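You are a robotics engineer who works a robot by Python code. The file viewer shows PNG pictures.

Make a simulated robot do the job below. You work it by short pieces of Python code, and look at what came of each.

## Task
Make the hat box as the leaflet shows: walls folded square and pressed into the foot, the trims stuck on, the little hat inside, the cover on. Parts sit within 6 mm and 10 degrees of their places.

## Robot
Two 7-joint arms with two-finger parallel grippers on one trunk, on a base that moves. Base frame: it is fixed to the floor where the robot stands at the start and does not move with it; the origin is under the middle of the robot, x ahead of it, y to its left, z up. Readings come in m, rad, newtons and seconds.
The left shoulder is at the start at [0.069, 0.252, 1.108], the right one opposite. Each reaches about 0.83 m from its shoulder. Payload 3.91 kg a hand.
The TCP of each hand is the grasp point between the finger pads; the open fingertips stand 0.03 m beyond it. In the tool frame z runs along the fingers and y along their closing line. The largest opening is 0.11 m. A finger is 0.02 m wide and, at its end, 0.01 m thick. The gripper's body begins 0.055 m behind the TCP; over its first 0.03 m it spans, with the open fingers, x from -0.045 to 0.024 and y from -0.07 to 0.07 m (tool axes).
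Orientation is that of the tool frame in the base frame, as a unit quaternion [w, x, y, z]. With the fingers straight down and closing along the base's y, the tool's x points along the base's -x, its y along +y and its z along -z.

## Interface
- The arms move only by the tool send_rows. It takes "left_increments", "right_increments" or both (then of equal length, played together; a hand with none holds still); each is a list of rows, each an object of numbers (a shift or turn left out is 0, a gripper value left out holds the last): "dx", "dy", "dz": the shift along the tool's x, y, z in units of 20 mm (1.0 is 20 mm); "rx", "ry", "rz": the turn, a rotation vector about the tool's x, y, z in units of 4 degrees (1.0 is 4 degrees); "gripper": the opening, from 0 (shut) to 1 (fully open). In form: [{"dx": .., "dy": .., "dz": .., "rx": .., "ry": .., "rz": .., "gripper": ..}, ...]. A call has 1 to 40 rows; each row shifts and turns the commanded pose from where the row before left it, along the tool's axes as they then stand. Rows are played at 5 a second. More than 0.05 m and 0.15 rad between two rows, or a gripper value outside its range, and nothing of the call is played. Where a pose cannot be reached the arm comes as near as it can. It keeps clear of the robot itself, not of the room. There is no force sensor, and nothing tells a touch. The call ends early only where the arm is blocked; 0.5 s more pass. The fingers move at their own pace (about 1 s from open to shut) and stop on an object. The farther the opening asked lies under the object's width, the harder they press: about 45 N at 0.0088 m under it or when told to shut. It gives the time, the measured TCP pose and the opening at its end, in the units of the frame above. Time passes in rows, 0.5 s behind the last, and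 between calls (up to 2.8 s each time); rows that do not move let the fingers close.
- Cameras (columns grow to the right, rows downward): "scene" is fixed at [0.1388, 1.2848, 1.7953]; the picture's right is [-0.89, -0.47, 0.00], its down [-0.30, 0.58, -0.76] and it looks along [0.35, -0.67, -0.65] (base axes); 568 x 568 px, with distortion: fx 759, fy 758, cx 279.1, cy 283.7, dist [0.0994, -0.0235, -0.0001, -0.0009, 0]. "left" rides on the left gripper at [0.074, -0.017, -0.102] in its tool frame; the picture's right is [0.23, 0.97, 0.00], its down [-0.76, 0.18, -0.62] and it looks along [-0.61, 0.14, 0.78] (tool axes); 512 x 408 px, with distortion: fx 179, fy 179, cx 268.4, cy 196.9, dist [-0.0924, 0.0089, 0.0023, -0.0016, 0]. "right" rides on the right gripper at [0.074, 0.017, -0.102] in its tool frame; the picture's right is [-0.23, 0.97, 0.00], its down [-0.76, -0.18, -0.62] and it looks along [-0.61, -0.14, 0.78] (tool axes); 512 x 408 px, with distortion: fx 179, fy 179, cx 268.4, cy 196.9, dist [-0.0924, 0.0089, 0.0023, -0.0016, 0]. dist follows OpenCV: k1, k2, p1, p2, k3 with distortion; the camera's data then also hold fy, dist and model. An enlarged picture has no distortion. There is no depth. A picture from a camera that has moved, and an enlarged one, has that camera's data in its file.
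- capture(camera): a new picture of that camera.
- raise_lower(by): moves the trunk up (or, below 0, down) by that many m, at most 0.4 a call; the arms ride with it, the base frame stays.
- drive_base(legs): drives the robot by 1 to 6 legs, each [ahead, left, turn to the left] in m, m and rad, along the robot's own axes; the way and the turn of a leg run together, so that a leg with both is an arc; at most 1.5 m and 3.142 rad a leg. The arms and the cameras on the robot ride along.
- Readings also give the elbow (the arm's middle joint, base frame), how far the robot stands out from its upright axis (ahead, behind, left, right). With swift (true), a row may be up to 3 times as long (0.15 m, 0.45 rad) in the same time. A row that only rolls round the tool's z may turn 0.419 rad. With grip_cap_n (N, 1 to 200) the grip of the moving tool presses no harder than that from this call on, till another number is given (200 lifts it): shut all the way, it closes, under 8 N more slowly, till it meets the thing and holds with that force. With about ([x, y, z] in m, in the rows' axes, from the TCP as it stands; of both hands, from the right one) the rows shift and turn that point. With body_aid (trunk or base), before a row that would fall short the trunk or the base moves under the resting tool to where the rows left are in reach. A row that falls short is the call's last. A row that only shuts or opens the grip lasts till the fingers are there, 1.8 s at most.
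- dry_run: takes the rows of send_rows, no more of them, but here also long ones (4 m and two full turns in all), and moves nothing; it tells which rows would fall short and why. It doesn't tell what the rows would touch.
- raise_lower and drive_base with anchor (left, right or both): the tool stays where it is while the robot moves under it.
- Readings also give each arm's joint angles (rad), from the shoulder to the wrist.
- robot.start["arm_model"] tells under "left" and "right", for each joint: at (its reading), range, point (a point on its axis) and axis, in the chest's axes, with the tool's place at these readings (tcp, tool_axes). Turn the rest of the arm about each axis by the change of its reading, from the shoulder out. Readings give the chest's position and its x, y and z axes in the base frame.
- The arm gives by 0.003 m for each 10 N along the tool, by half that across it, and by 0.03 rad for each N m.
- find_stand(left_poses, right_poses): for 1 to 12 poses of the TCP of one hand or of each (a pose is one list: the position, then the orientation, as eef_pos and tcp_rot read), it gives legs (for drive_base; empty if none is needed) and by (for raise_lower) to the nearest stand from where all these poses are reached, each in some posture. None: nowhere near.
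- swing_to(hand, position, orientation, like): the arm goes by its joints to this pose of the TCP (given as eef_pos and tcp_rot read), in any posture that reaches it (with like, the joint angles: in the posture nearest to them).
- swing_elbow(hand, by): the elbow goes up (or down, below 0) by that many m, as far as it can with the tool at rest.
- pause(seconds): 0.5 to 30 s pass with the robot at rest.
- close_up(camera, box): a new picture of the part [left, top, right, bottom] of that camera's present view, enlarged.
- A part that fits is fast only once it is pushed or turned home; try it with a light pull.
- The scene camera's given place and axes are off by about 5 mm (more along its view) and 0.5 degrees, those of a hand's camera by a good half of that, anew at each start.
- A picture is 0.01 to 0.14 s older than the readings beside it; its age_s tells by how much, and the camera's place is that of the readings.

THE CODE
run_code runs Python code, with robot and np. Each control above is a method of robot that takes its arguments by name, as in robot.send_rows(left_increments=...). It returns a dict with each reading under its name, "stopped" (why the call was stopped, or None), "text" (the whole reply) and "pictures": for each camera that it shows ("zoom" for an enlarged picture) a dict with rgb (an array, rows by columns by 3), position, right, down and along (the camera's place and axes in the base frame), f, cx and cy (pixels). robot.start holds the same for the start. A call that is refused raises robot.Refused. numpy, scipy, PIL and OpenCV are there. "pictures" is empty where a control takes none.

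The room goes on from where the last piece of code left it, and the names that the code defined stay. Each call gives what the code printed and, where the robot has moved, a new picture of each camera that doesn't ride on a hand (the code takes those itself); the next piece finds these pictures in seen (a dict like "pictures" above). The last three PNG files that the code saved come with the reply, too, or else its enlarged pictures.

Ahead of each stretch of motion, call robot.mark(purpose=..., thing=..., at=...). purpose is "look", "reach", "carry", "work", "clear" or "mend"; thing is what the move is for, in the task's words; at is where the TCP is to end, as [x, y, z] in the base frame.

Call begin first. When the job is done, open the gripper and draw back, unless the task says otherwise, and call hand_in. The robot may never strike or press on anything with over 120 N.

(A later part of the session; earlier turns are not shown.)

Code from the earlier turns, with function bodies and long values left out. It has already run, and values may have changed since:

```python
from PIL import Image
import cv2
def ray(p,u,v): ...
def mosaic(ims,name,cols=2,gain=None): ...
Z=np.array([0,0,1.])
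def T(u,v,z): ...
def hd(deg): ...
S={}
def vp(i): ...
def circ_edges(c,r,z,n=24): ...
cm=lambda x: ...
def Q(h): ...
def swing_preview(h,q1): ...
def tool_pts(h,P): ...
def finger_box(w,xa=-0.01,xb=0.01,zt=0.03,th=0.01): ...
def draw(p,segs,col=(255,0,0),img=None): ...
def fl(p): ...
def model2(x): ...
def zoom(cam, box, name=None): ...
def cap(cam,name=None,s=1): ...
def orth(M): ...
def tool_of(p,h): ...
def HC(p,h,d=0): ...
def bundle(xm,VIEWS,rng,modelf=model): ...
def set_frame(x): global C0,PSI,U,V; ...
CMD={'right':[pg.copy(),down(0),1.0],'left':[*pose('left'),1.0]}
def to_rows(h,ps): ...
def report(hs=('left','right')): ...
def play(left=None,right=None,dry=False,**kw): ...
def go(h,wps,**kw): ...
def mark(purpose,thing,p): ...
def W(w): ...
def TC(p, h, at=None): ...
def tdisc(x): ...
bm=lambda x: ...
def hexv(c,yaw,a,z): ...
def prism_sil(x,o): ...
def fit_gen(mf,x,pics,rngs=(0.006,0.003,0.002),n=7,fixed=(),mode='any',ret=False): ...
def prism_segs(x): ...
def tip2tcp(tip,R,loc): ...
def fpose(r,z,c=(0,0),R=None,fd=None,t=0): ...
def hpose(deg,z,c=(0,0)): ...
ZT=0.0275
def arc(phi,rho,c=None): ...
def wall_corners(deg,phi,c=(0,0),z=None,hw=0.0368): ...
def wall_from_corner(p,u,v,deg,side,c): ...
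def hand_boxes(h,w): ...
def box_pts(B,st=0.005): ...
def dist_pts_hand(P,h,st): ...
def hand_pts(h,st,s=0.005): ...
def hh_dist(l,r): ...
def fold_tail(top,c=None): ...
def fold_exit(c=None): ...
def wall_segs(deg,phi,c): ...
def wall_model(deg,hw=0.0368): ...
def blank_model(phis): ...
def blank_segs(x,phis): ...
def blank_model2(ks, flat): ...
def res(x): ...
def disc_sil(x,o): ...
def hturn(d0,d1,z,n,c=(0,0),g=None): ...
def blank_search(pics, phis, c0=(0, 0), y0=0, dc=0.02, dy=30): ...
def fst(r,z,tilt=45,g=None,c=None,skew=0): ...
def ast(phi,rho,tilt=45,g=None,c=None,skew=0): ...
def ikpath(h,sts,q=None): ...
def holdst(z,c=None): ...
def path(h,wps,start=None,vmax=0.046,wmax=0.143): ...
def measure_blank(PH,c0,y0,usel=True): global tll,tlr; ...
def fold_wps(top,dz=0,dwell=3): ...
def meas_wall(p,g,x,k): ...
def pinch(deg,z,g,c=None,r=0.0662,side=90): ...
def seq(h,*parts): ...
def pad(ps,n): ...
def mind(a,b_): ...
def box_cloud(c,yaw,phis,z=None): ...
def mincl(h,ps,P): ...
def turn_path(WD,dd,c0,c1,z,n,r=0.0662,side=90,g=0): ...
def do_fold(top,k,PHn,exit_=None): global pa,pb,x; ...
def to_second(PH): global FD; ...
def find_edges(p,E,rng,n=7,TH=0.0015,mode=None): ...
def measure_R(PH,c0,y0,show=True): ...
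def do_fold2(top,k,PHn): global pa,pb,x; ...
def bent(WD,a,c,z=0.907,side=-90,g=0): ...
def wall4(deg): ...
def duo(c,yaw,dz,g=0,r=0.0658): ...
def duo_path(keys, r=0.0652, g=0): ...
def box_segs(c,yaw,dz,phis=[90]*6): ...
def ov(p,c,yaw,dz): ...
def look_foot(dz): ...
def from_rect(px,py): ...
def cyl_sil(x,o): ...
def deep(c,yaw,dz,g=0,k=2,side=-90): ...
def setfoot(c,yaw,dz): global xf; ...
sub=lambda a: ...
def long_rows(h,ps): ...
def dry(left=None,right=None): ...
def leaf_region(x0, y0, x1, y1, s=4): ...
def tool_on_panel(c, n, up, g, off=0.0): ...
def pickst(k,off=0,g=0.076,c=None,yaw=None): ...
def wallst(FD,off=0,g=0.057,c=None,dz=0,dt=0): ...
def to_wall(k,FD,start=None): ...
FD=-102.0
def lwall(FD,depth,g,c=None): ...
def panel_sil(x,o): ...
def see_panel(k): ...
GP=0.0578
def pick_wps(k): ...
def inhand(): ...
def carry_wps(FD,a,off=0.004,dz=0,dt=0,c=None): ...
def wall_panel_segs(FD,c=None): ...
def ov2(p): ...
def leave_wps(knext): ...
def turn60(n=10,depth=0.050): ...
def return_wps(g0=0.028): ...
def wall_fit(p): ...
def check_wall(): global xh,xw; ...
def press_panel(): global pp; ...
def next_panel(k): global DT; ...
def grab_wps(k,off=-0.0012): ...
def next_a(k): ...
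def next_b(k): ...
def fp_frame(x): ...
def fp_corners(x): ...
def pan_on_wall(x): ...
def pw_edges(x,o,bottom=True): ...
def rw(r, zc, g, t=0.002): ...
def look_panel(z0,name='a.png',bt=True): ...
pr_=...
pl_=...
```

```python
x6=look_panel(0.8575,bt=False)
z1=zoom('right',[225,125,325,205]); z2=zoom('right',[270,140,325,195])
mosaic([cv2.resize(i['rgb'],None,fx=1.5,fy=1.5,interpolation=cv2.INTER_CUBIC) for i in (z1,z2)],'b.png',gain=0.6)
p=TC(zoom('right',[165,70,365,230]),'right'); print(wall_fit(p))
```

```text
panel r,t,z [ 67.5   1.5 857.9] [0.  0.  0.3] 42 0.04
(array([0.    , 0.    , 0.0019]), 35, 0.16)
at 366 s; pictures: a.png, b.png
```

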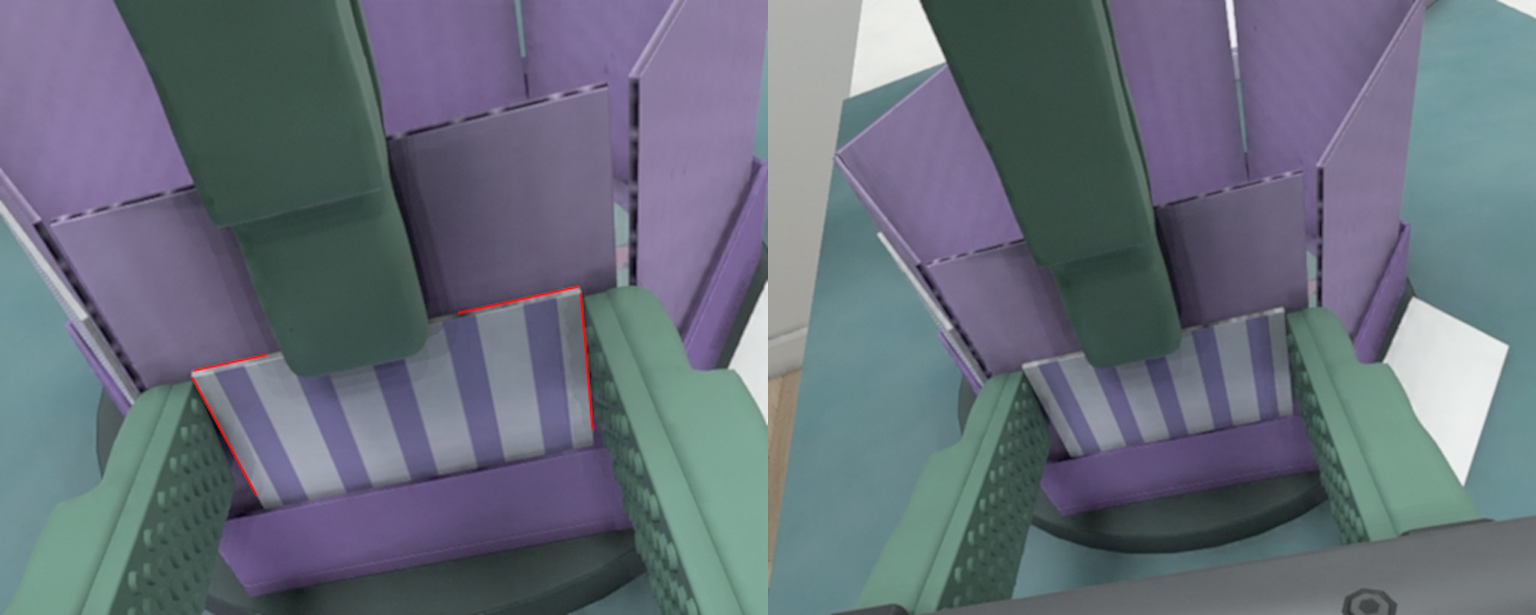

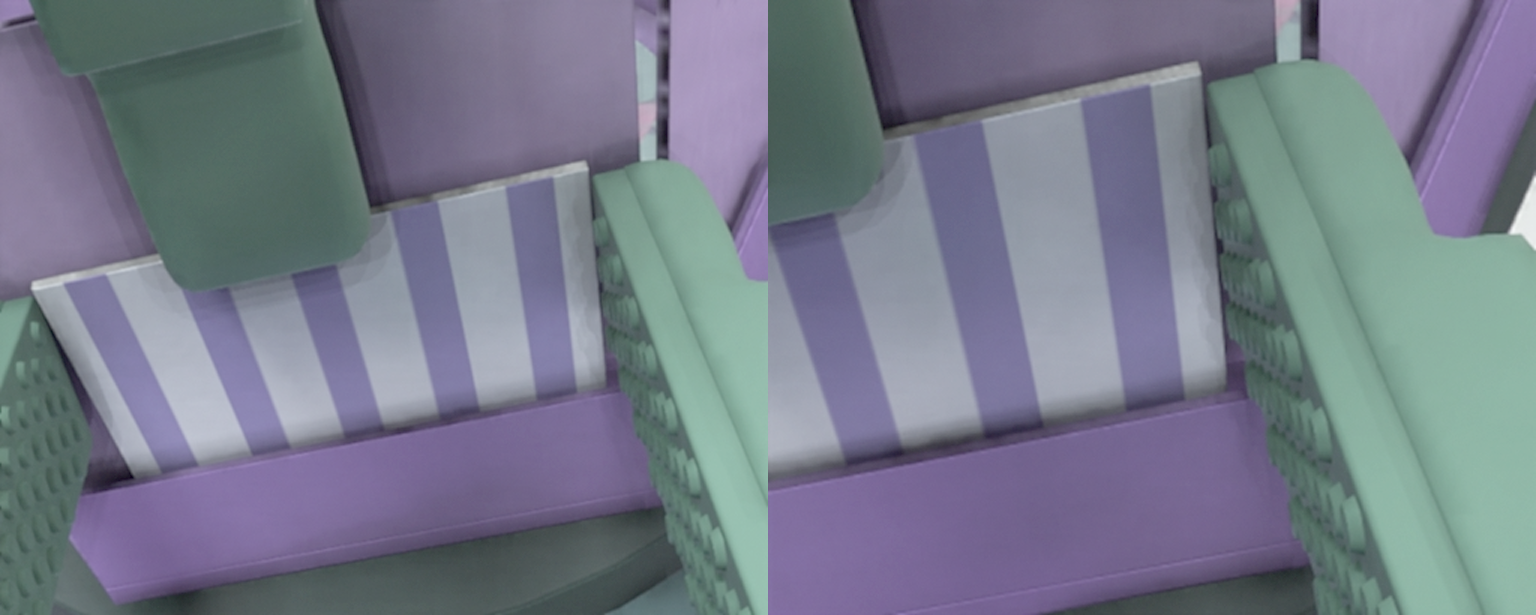

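```python
z=zoom('right',[195,95,335,207])
def at_pose(st): return TC(z,'right',at=st[:2])
def onplane(p,uv,r):
    o,d=ray(p,uv[0]/1.5-0.17,uv[1]/1.5-0.17); n=hd(FD); s=(r-np.dot(o-T(0,0,0),n))/np.dot(d,n); X=o+d*s; return np.array([np.dot(X-T(0,0,0),hd(FD+90)),X[2]])*1000
for nm,st,r,wr,wl,pr,pl in (('regrip1',rw(0.0678,0.8560,GP),0.0673,(604,2),(9,153),(575,233),(165,322)),('regrip2',rw(0.0674,0.8555,GP,t=0.0016),0.0670,(604,1),(8,153),(575,232),(165,322)),('now',rw(0.0680,0.8675,GP,t=0.0016),0.0675,(607,88),(52,224),(579,292),(193,374))):
    p=at_pose(st); a=[onplane(p,wr,r-0.0015),onplane(p,wl,r-0.0015),onplane(p,pr,r),onplane(p,pl,r)]
    print(nm,np.round(a,1).tolist(),'gap',(a[0][1]-a[2][1]).round(1),(a[1][1]-a[3][1]).round(1))
```

```text
regrip1 [[37.3, 902.0], [-36.2, 902.1], [31.8, 873.8], [-27.8, 874.1]] gap 28.2 28.0
regrip2 [[36.9, 901.7], [-36.6, 901.7], [31.4, 873.5], [-28.1, 873.7]] gap 28.2 28.0
now [[36.8, 903.5], [-36.5, 903.4], [31.3, 875.2], [-28.2, 875.3]] gap 28.3 28.1
at 366 s; pictures: 655_zoom.png
```

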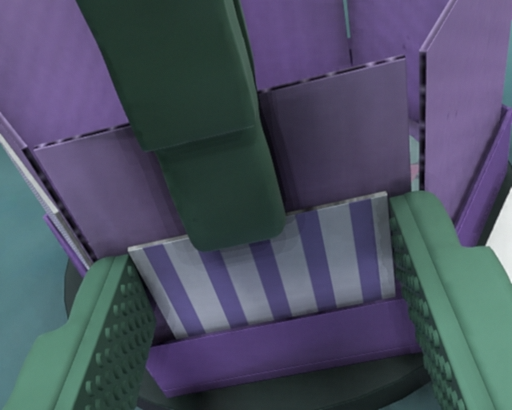

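```python
pr_=path('right',[(None,None,W(0.067),1),(None,None,None,2),(*rw(0.0686,0.8525,0.067,t=0.0016),4),(None,None,None,2),(*rw(0.0670,0.8525,0.067,t=0.0016),2),(None,None,None,1),(None,None,W(0.0515),1),(None,None,None,3)])
pl_=path('left',[(None,None,None,1),(None,None,W(0.007),1),(None,None,None,2),(*lwall(FD,0.0167,0.007),2),(None,None,0,1),(None,None,None,2)])
play(left=pl_,right=pr_)
x6=look_panel(0.8565,bt=False,name='b.png')
```

```text
t 370.4
left at [-0.0134 -0.063   0.9126] err mm [ 0.3  1.3 -0.7] rot err deg [0.35 0.22 0.03] grip 0.0002 q [ 2.   -0.01 -1.49  1.33 -1.67  1.64  1.12]
right at [-0.0173 -0.0943  0.8566] err mm [ 1.1  0.  -0.6] rot err deg [ 0.39  0.05 -0.04] grip 0.0595 q [ 1.35  0.91 -1.24  1.82 -0.76  0.49 -1.39]
panel r,t,z [ 66.6   1.4 856.5] [0.  0.  0.1] 42 0.04
at 370 s; pictures: scene, b.png
```

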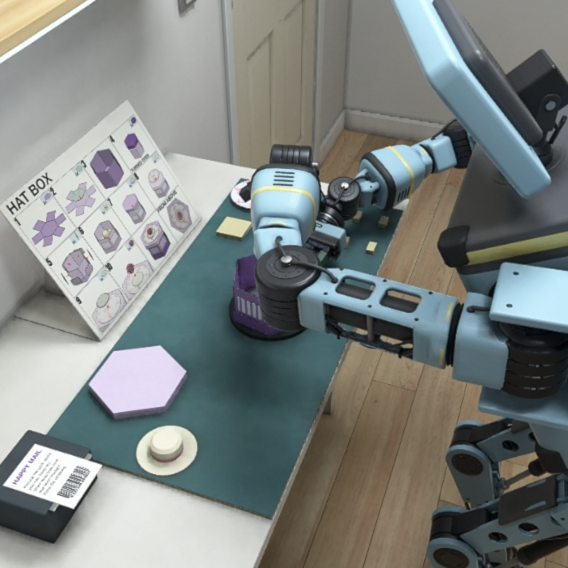

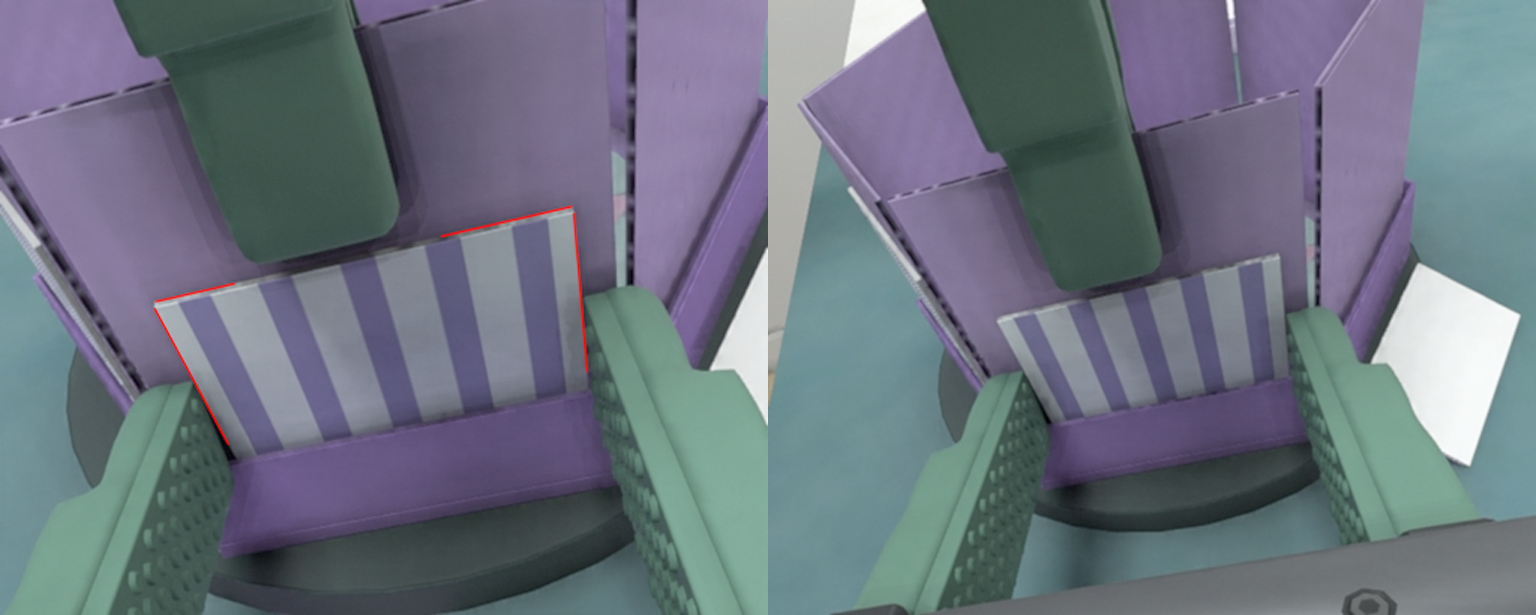

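```python
go('right',[(*rw(0.0674,0.8715,0.0515,t=0.0016),1)])
report(('left',))
def gap_now(name='a.png'):
    z=zoom('right',[195,95,335,207]); p=TC(z,'right'); best=None
    for z0 in (0.856,0.859,0.862,0.865,0.868,0.871):
        try: x,n,e=fit_gen(lambda x,o:pw_edges(x,o,False),[0.067,0.0015,z0,0,0,0],[p],rngs=(0.002,0.0012,0.0008),n=7,mode='any',fixed=(3,4))
        except Exception: continue
        if abs(x[2]-z0)<0.004 and(best is None or n>best[1]): best=(x,n,e)
    x,n,e=best
    def mf(y,o):
        c=T(0,0,y[0])+hd(FD)*(x[0]-0.0022); t=hd(FD+90); return [(c+t*(x[1]-0.034),c+t*(x[1]-0.018),Z),(c+t*(x[1]+0.018),c+t*(x[1]+0.033),Z)]
    zw=zoom('right',[165,70,365,230]); pw=TC(zw,'right')
    print('panel r,t,z',(x[:3]*1000).round(1),np.degrees(x[5]).round(1),n,e)
    y,n,e=fit_gen(mf,[0.9035],[pw],rngs=(0.004,0.002),n=7); print('wall top',y,n,e,'gap mm',((y[0]-x[2]-0.017)*1000).round(1))
    mosaic([cv2.resize(i,None,fx=1.5,fy=1.5,interpolation=cv2.INTER_CUBIC) for i in (draw(p,[e_[:2] for e_ in pw_edges(x,None,False)]),draw(pw,[e_[:2] for e_ in mf(y,None)]))],name,gain=0.7); return x
x6=gap_now()
```

```text
t 371.2
right at [-0.0172 -0.0931  0.8748] err mm [ 1.2  1.6 -1.4] rot err deg [-0.23 -0.01  0.1 ] grip 0.0594 q [ 1.42  0.93 -1.29  1.86 -0.74  0.46 -1.36]
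left at [-0.0137 -0.0628  0.9128] err mm [ 0.   1.6 -0.5] rot err deg [0.35 0.1  0.03] grip 0.0002 q [ 2.   -0.01 -1.49  1.33 -1.67  1.64  1.12]
panel r,t,z [ 66.9   1.5 857.6] 0.4 42 0.04
wall top [0.9034] 14 0.11 gap mm 28.8
at 371 s; pictures: scene, a.png
```

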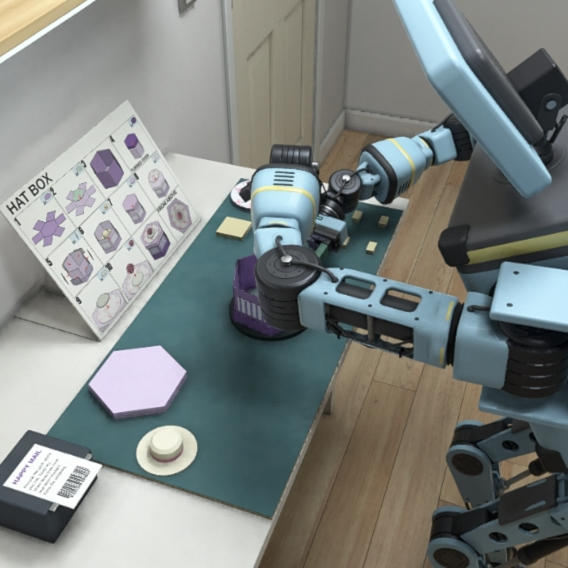

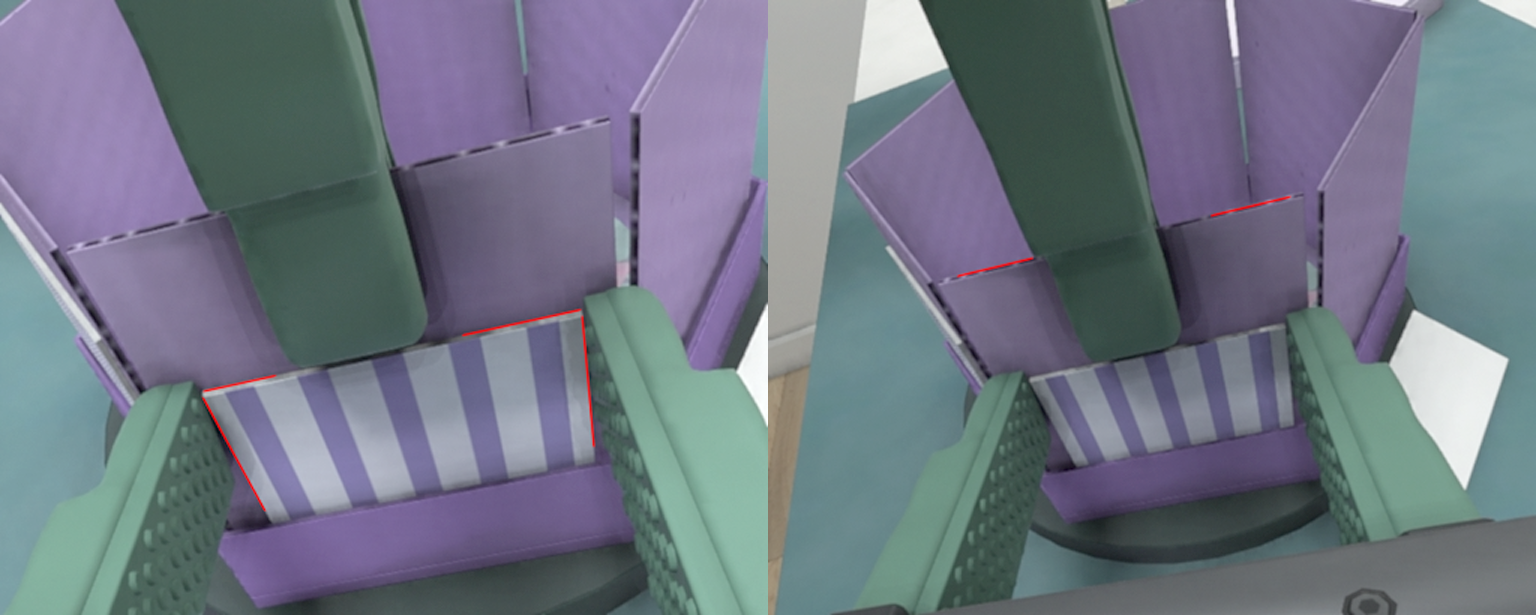

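```python
def lw(dr,dz,g=0,depth=0.0167):
    p,R,g_=lwall(FD,depth,g); return (p+hd(FD)*dr+Z*dz,R,g_)
pl_=path('left',[(*lw(0,0.005),4),(*lw(0.003,0.005),3)])
pr_=path('right',[(*rw(0.0674,0.8610,0.0515,t=0.0016),4),(*rw(0.0704,0.8610,0.0515,t=0.0016),3)])
play(left=pl_,right=pr_)
x6=gap_now()
z1=zoom('right',[205,150,275,206]); z2=zoom('right',[270,140,340,196])
mosaic([cv2.resize(i['rgb'],None,fx=1.5,fy=1.5,interpolation=cv2.INTER_CUBIC) for i in (z1,z2)],'b.png',gain=0.6)
```

```text
t 372.8
left at [-0.0141 -0.0659  0.9179] err mm [ 0.2  1.4 -0.4] rot err deg [ 0.11 -0.    0.03] grip 0.0002 q [ 2.01 -0.02 -1.48  1.32 -1.66  1.64  1.12]
right at [-0.0187 -0.0973  0.8657] err mm [ 0.4  0.3 -0. ] rot err deg [0.05 0.17 0.01] grip 0.0595 q [ 1.38  0.93 -1.26  1.84 -0.73  0.48 -1.4 ]
panel r,t,z [ 70.    1.5 862.1] -0.0 42 0.04
wall top [0.9077] 14 0.2 gap mm 28.6
at 373 s; pictures: scene, a.png, b.png
```

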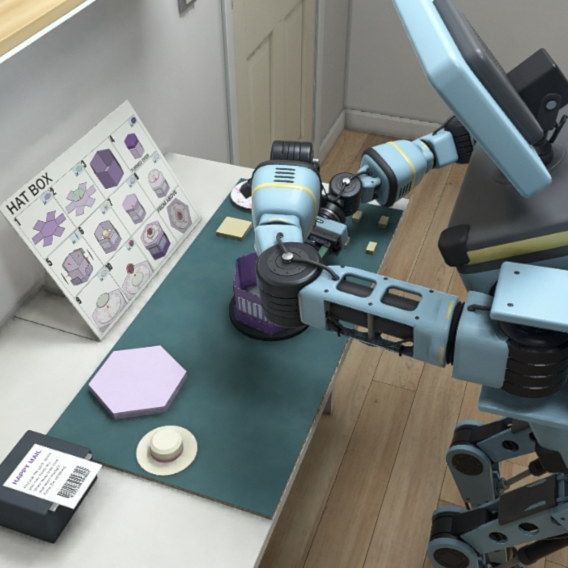

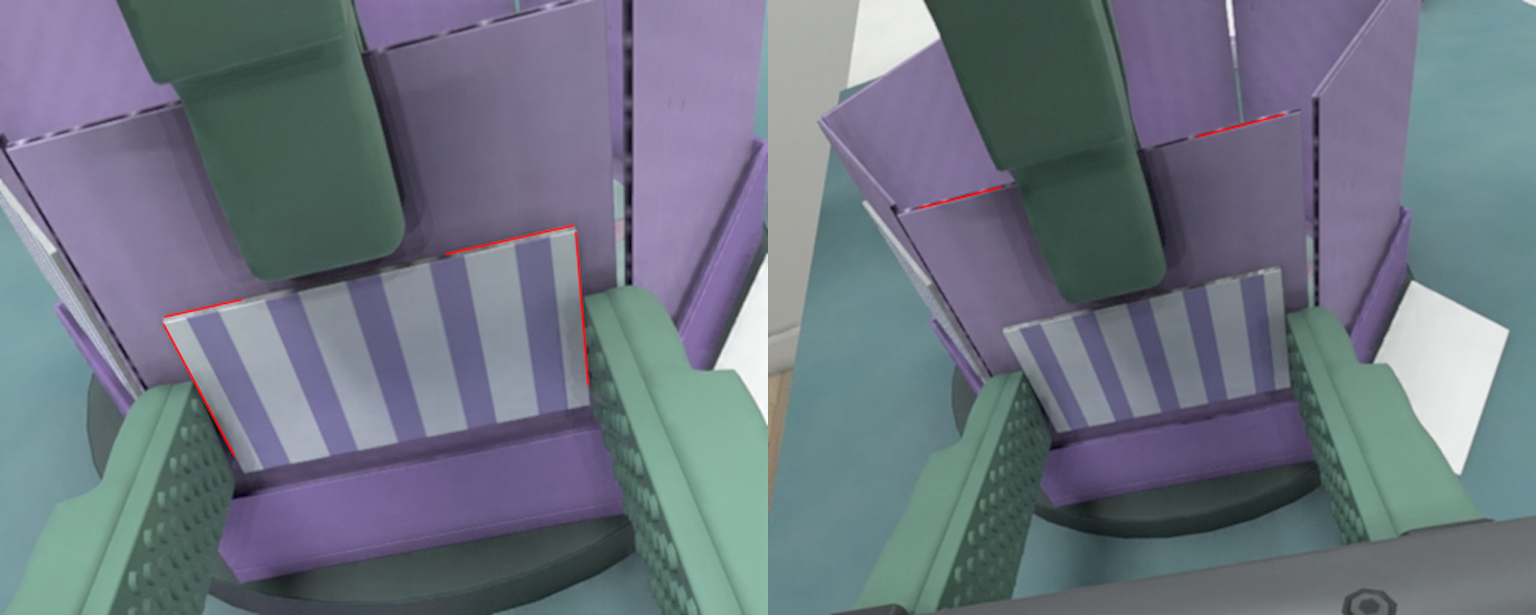

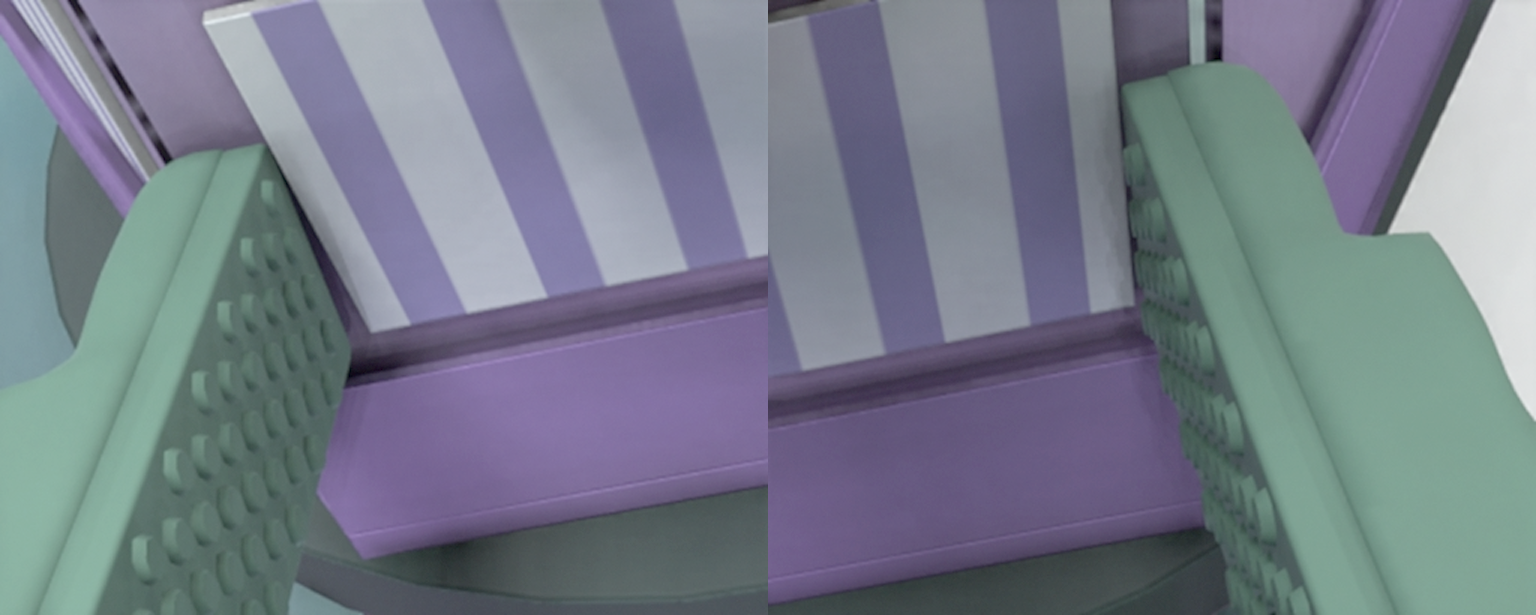

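```python
def rz_line(p,uv,z=None,r=None):
    o,d=ray(p,uv[0]/1.5-0.17,uv[1]/1.5-0.17); n=hd(FD)
    s=(z-o[2])/d[2] if z is not None else (r-np.dot(o-T(0,0,0),n))/np.dot(d,n); X=o+d*s-T(0,0,0); return (np.array([X@n,X@hd(FD+90),X[2]])*1000).round(1)
p1=TC(z1,'right'); p2=TC(z2,'right')
print('foot bottom',rz_line(p1,(365,558),z=0.8185),rz_line(p1,(760,492),z=0.8185),rz_line(p2,(400,532),z=0.8185))
print('rim outer top',rz_line(p1,(350,388),z=0.8426),rz_line(p1,(700,320),z=0.8426),rz_line(p2,(300,369),z=0.8426))
print('rim inner top',rz_line(p1,(360,374),z=0.8426),rz_line(p1,(700,305),z=0.8426),rz_line(p2,(300,354),z=0.8426))
print('panel bottom',rz_line(p1,(370,332),r=0.070),rz_line(p2,(366,305),r=0.070))
z3=zoom('right',[240,178,280,210]); Image.fromarray((255*(cv2.resize(z3['rgb'],None,fx=2,fy=2,interpolation=cv2.INTER_CUBIC)/255.)**0.5).astype(np.uint8)).save('a.png')
zs=zoom('scene',[228,282,272,326],'b.png')
```

```text
foot bottom [ 72.6 -38.7 818.5] [ 73.2  -0.3 818.5] [ 72.6  32.6 818.5]
rim outer top [ 73.  -31.1 842.6] [ 72.9  -0.7 842.6] [ 72.8  25.5 842.6]
rim inner top [ 71.6 -30.3 842.6] [ 71.3  -0.6 842.6] [ 71.2  25.7 842.6]
panel bottom [ 70.  -28.4 845.7] [ 70.   31.5 845.5]
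at 373 s; pictures: a.png, b.png
```

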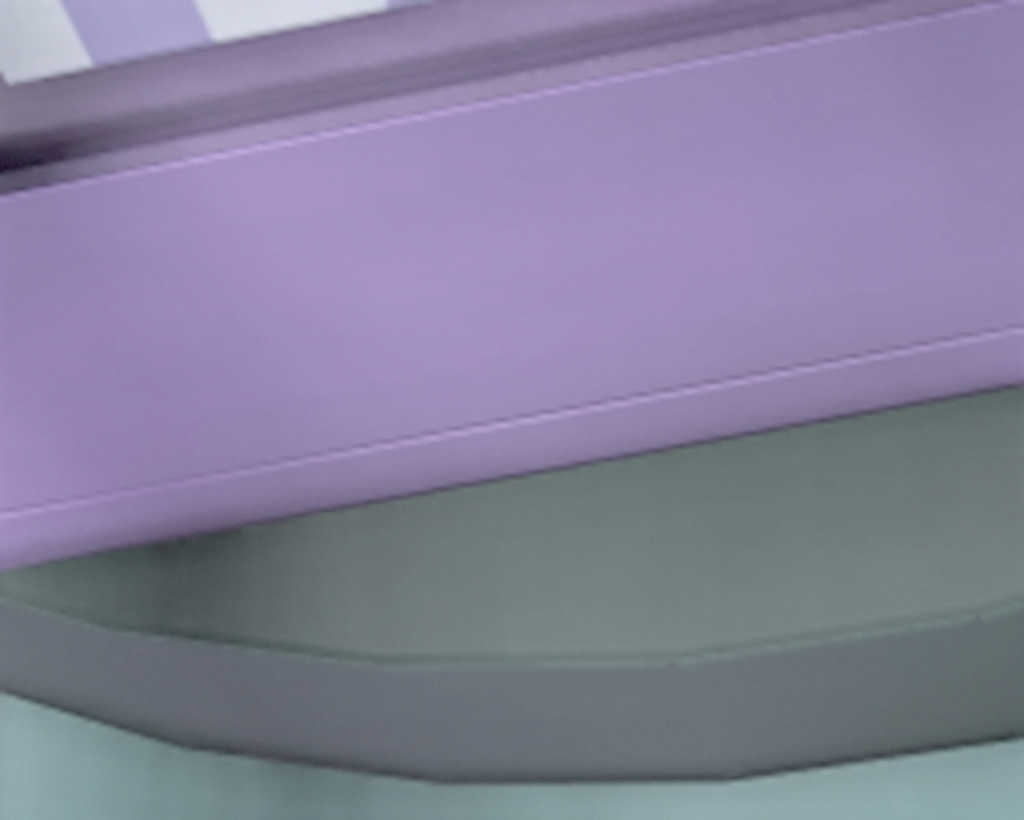

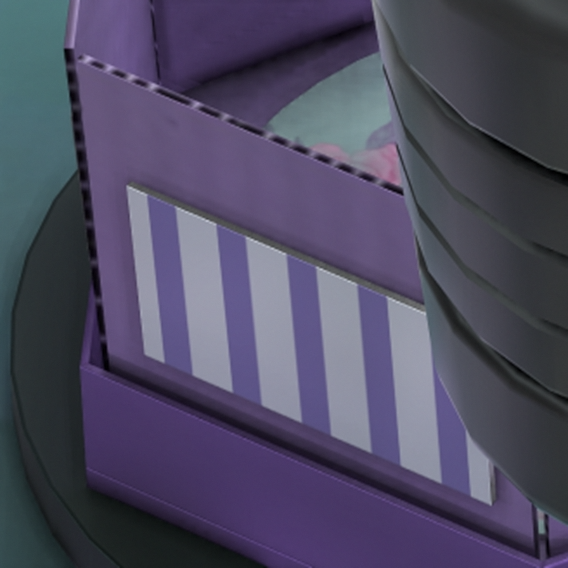

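```python
pl_=path('left',[(None,None,W(0.007),1),(None,None,None,2),(*lw(0.0025,0.005,0.007,0.025),2),(None,None,0,1),(None,None,None,3)])
pr_=path('right',[(None,None,None,9),(*rw(0.0698,0.8700,0.0515,t=0.0016),3)])
play(left=pl_,right=pr_)
x6=gap_now('b.png')
go('right',[(*rw(0.0696,0.8700,0.0515,t=-0.0054),5)]); report(('left',))
def gap2(t0,name='a.png'):
    z=zoom('right',[195,95,335,207]); p=TC(z,'right'); best=None
    for z0 in (0.856,0.859,0.862,0.865,0.868,0.871):
        try: x,n,e=fit_gen(lambda x,o:pw_edges(x,o,False),[np.dot(CMD['right'][0]+CMD['right'][1]@np.array([0.0097,0,ZT])-T(0,0,0),hd(FD))-0.0005,t0,z0,0,0,0],[p],rngs=(0.002,0.0012,0.0008),n=7,mode='any',fixed=(3,4))
        except Exception: continue
        if abs(x[2]-z0)<0.004 and(best is None or n>best[1]): best=(x,n,e)
    x,n,e=best; print('panel r,t,z',(x[:3]*1000).round(1),np.degrees(x[5]).round(1),n,e)
    zw=zoom('right',[165,70,365,230])
    mosaic([cv2.resize(i,None,fx=1.5,fy=1.5,interpolation=cv2.INTER_CUBIC) for i in (draw(p,[e_[:2] for e_ in pw_edges(x,None,False)]),zw['rgb'])],name,gain=0.7); return x
x6=gap2(-0.0054)
```

```text
t 376.2
left at [-0.0146 -0.0655  0.9107] err mm [-0.4  1.3  0.7] rot err deg [ 0.23 -0.01 -0.08] grip 0.0004 q [ 2.   -0.02 -1.49  1.32 -1.67  1.63  1.12]
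right at [-0.0189 -0.0972  0.8742] err mm [ 0.1 -0.2 -0.5] rot err deg [-0.   -0.01  0.07] grip 0.0595 q [ 1.4   0.94 -1.27  1.85 -0.74  0.48 -1.37]
panel r,t,z [ 69.3   1.5 862.9] 0.7 42 0.05
wall top [0.9052] 2 0.21 gap mm 25.3
t 377.4
right at [-0.0222 -0.0974  0.8746] err mm [ 3.6 -2.  -0.1] rot err deg [-0.44 -0.18 -0.17] grip 0.0595 q [ 1.4   0.95 -1.28  1.87 -0.76  0.45 -1.36]
left at [-0.0159 -0.0661  0.91  ] err mm [-1.7  0.7  0. ] rot err deg [ 0.32 -0.59  0.37] grip 0.0004 q [ 2.   -0.02 -1.49  1.32 -1.66  1.64  1.12]
panel r,t,z [ 69.2  -5.5 861.1] 0.3 42 0.05
at 377 s; pictures: scene, b.png, a.png
```

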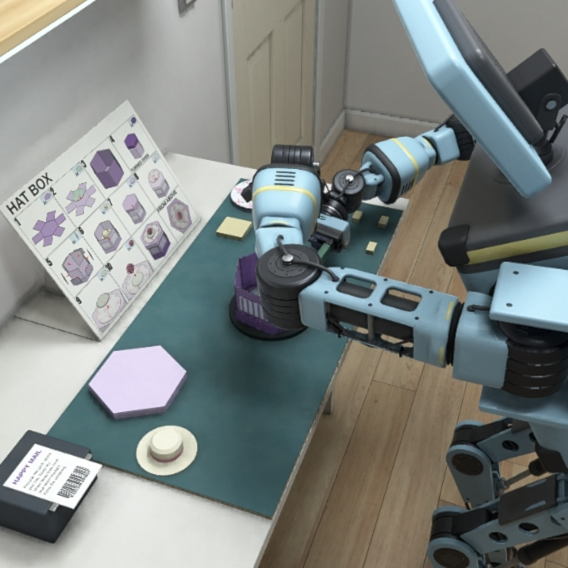

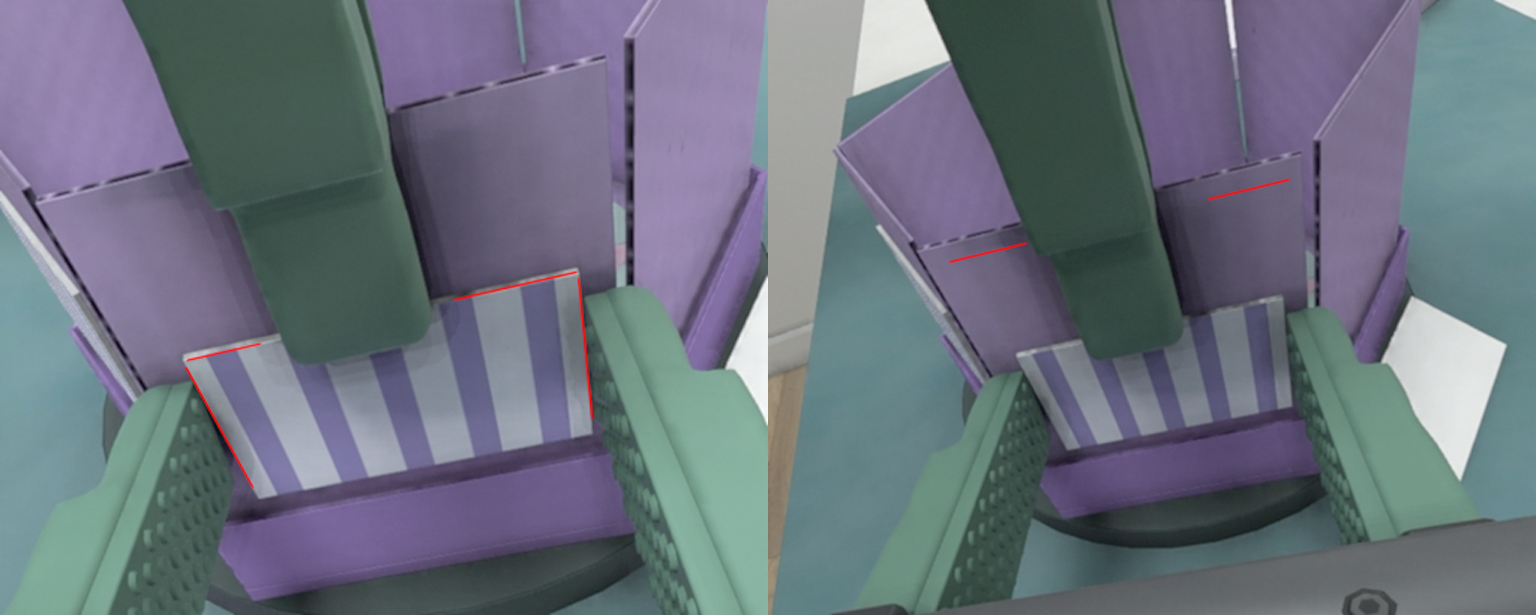

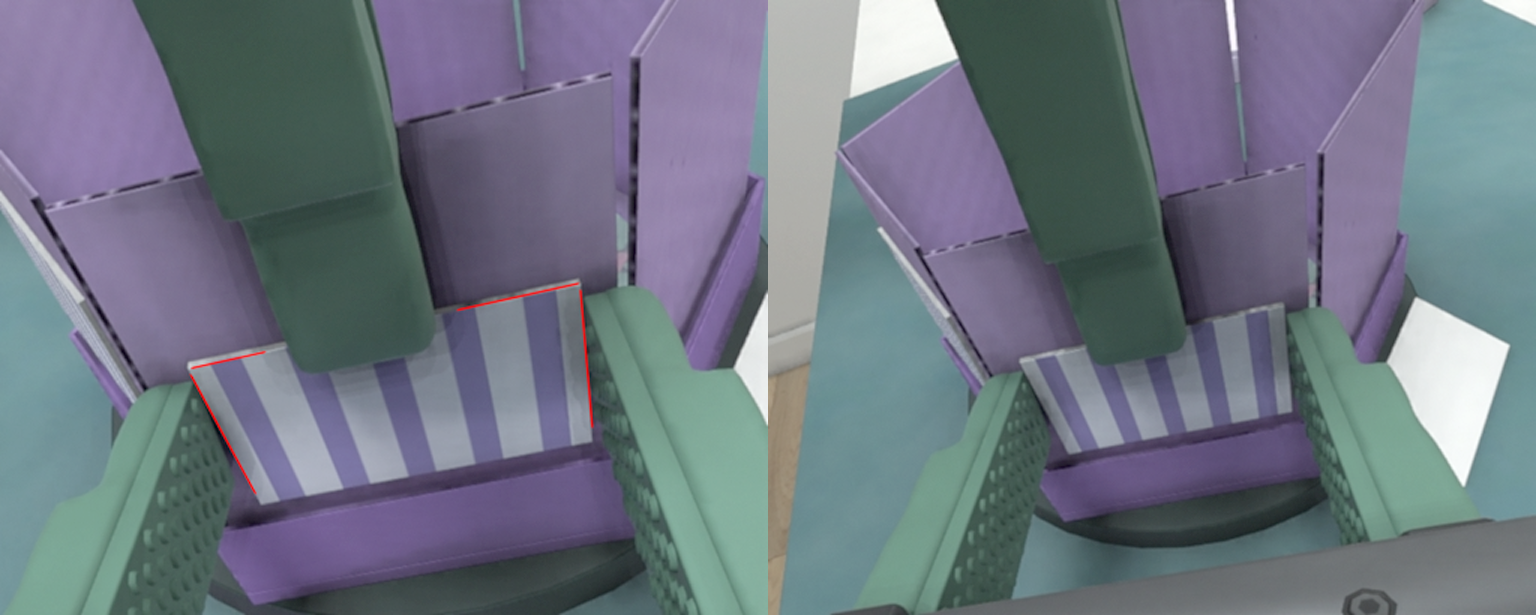

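```python
go('right',[(*rw(0.0692,0.8690,0.0515,t=-0.0120),5)]); report(('left',))
x6=gap2(-0.0120)
```

```text
t 378.7
right at [-0.0314 -0.0939  0.8725] err mm [ 0.8 -0.3 -1.2] rot err deg [-0.03 -0.   -0.16] grip 0.0595 q [ 1.4   0.96 -1.29  1.9  -0.76  0.44 -1.35]
left at [-0.0134 -0.067   0.9102] err mm [ 0.8 -0.2  0.2] rot err deg [ 0.23 -0.01  0.03] grip 0.0004 q [ 2.   -0.02 -1.49  1.32 -1.67  1.63  1.12]
panel r,t,z [ 69.1 -12.2 861. ] -0.1 38 0.08
at 379 s; pictures: scene, a.png
```

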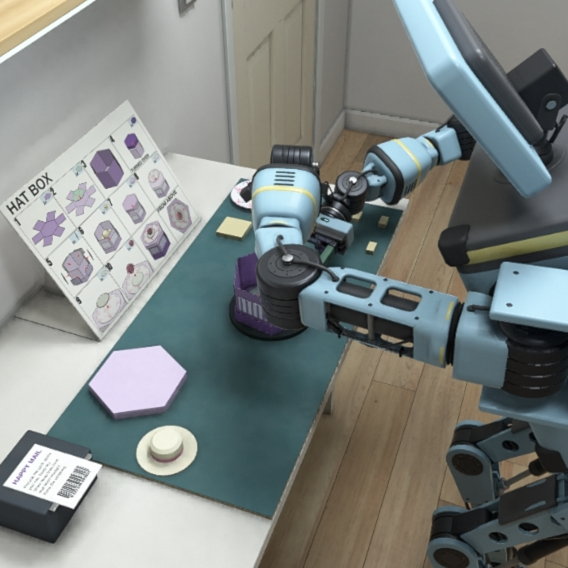

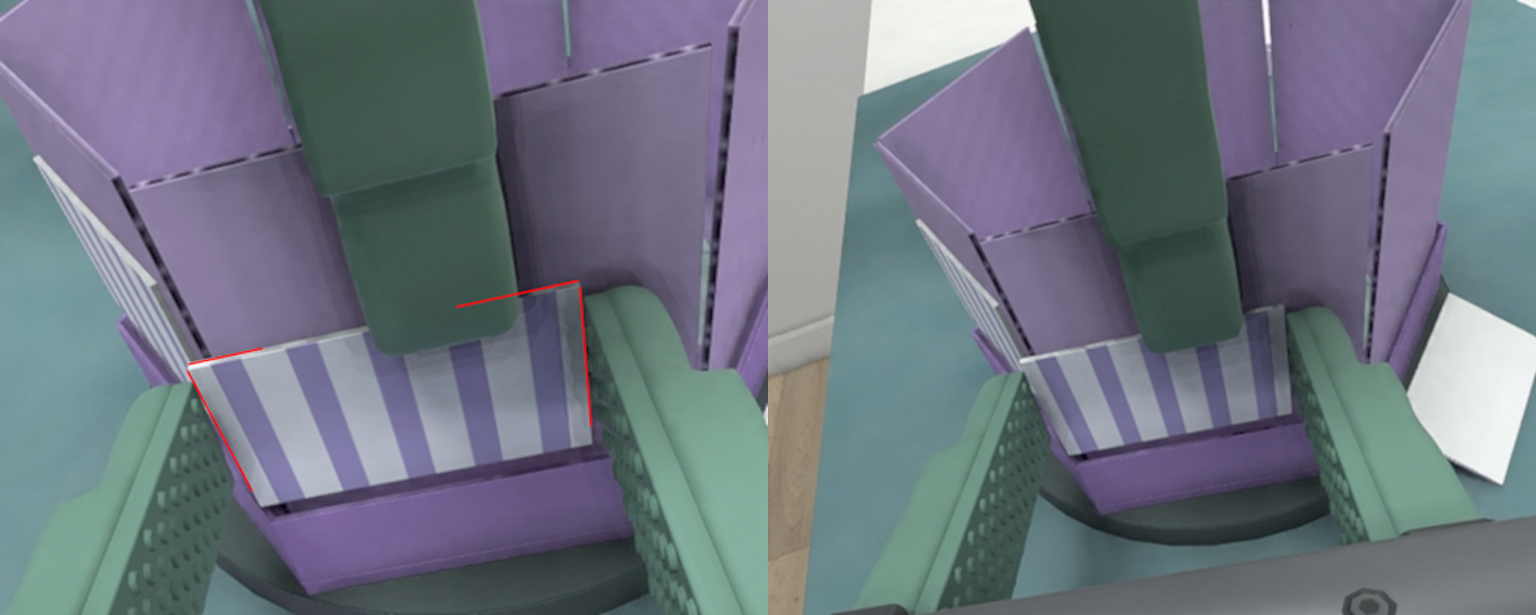

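```python
pr_=path('right',[(*rw(0.0700,0.8690,0.0515,t=0.0003),4),(*rw(0.0687,0.8678,0.0515,t=0.0003),2),(None,None,None,4),(*rw(0.0687,0.8738,0.0515,t=0.0003),3)])
pl_=path('left',[(None,None,None,4),(*lw(0.001,0.002,0,0.025),2),(None,None,W(0.014),1),(None,None,None,3),(*lw(0.002,0,0.014,0.030),3)])
play(left=pl_,right=pr_)
def gap3(name='a.png'):
    z=zoom('right',[195,95,335,207]); p=TC(z,'right'); best=None
    cr=CMD['right'][0]+CMD['right'][1]@np.array([0.0097,0,ZT])-T(0,0,0)
    for z0 in (0.856,0.859,0.862,0.865,0.868,0.871):
      for dr in (-0.0005,0.002):
        try: x,n,e=fit_gen(lambda x,o:pw_edges(x,o,True),[cr@hd(FD)+dr,cr@hd(FD+90),z0,0,0,0],[p],rngs=(0.002,0.0012,0.0008),n=7,mode='any',fixed=(3,4))
        except Exception: continue
        if abs(x[2]-z0)<0.004 and(best is None or n-100*e>best[1]-100*best[2]): best=(x,n,e)
    x,n,e=best; print('panel r,t,z',(x[:3]*1000).round(1),np.degrees(x[5]).round(1),n,e)
    zw=zoom('right',[165,70,365,230]); pw=TC(zw,'right')
    def mf(y,o):
        c=T(0,0,y[0])+hd(FD)*y[1]+hd(FD+90)*y[2]; t=hd(FD+90)
        return [(c-t*0.034,c-t*0.02,Z),(c+t*0.022,c+t*0.034,Z),(c-t*0.0367-Z*0.002,c-t*0.0367-Z*0.02,-t),(c+t*0.0367-Z*0.002,c+t*0.0367-Z*0.02,t)]
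    y,n,e=fit_gen(mf,[0.9025,min(x[0]-0.0022,0.0665),0.0002],[pw],rngs=(0.003,0.0012),n=7,fixed=(1,)); print('wall top z,r,t',(y*1000).round(1),n,e,'gap mm',((y[0]-x[2]-0.017)*1000).round(1))
    mosaic([cv2.resize(i,None,fx=1.5,fy=1.5,interpolation=cv2.INTER_CUBIC) for i in (draw(p,[e_[:2] for e_ in pw_edges(x,None,True)]),draw(pw,[e_[:2] for e_ in mf(y,None)]))],name,gain=0.7); return x,y
x6,y6=gap3()
```

```text
t 381.9
left at [-0.0135 -0.0668  0.9009] err mm [ 0.6 -0.4  0.9] rot err deg [ 0.11 -0.    0.14] grip 0.0148 q [ 1.99 -0.02 -1.5   1.31 -1.68  1.62  1.12]
right at [-0.0185 -0.0945  0.8773] err mm [ 1.6  1.2 -1.2] rot err deg [ 0.26  0.06 -0.14] grip 0.0595 q [ 1.41  0.94 -1.28  1.86 -0.76  0.47 -1.34]
panel r,t,z [ 68.4   0.1 865.5] 0.1 53 0.05
wall top z,r,t [903.6  66.2   0.2] 18 0.11 gap mm 21.1
at 382 s; pictures: scene, a.png
```

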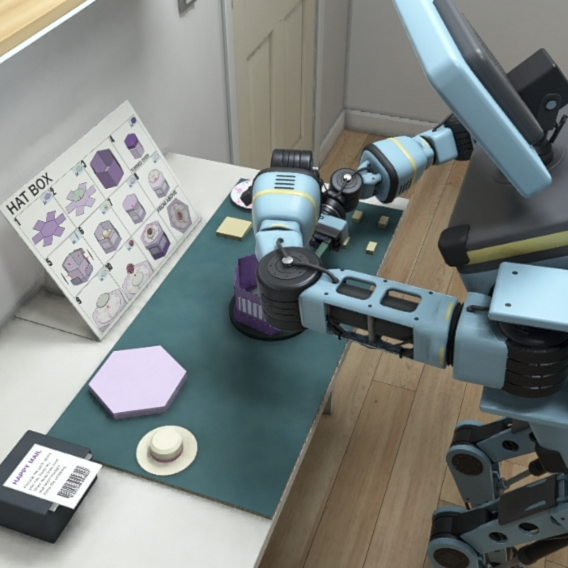

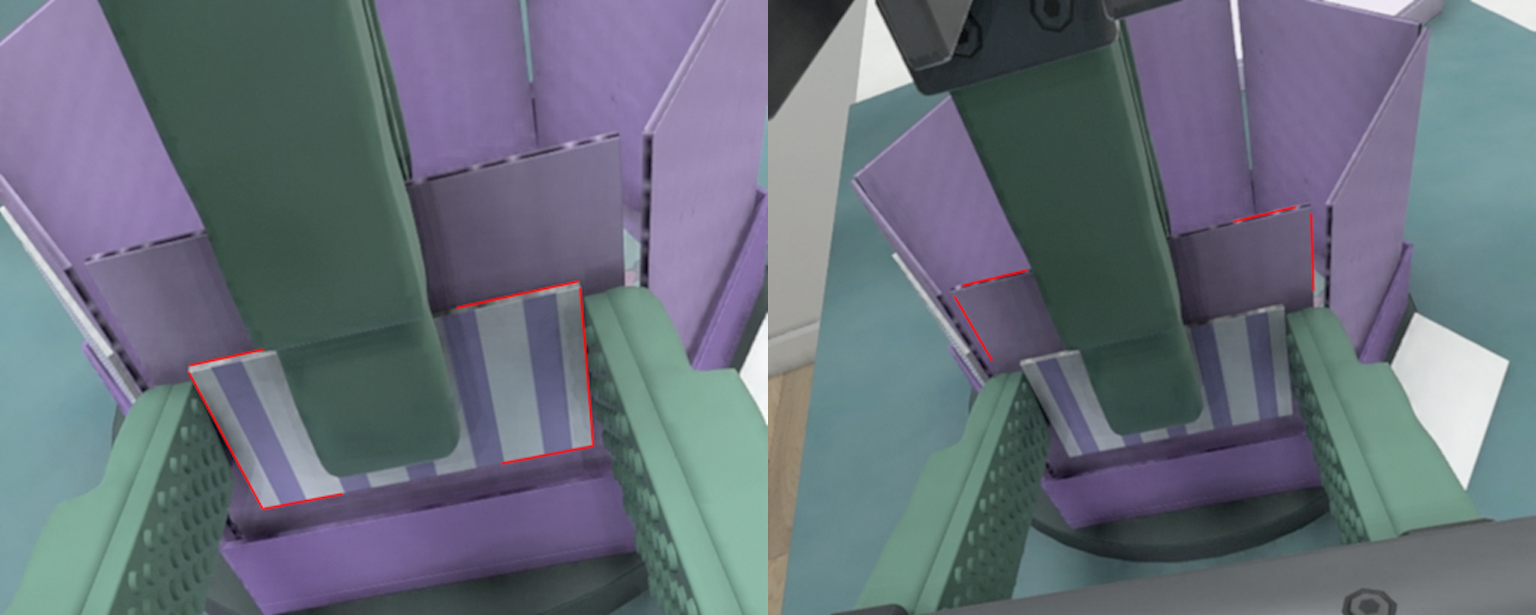

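```python
mark('work','striped panel',lw(0.0015,0,0,0.046)[0])
pr_=path('right',[(*rw(0.0680,0.8748,0.0515,t=0.0003),2)])
pl_=path('left',[(*lw(0.0018,0,0.014,0.046),3),(None,None,W(0.0055),1),(None,None,None,1),(None,None,W(0.0013),1),(None,None,None,7)])
play(left=pl_,right=pr_)
x6,y6=gap3('b.png')
play(left=path('left',[(None,None,W(0.014),1),(None,None,None,3)]),right=path('right',[(None,None,None,4),(*rw(0.0705,0.8748,0.0515,t=0.0003),2)]))
x6,y6=gap3()
```

```text
t 385.2
left at [-0.0141 -0.0655  0.8853] err mm [-0.1  0.7  1.3] rot err deg [0.01 0.34 0.03] grip 0.0013 q [ 1.96 -0.02 -1.52  1.32 -1.7   1.59  1.12]
right at [-0.0198 -0.0966  0.8794] err mm [ 0.1 -1.6 -0.1] rot err deg [ 0.26  0.06 -0.14] grip 0.0594 q [ 1.41  0.94 -1.27  1.87 -0.76  0.47 -1.34]
panel r,t,z [ 67.3   0.2 866.3] 0.2 53 0.06
wall top z,r,t [902.8  65.1  -2.8] 21 0.14 gap mm 19.5
t 387.0
left at [-0.0149 -0.0664  0.884 ] err mm [-0.8 -0.2  0. ] rot err deg [0.01 0.34 0.03] grip 0.0136 q [ 1.96 -0.02 -1.52  1.31 -1.7   1.59  1.12]
right at [-0.0204 -0.0968  0.8775] err mm [ 0.   0.7 -2. ] rot err deg [ 0.26  0.06 -0.14] grip 0.0595 q [ 1.41  0.94 -1.27  1.87 -0.76  0.47 -1.35]
panel r,t,z [ 69.8   0.1 866.4] 0.2 51 0.07
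wall top z,r,t [902.3  66.5   0.9] 20 0.11 gap mm 19.0
at 387 s; pictures: scene, b.png, a.png
```

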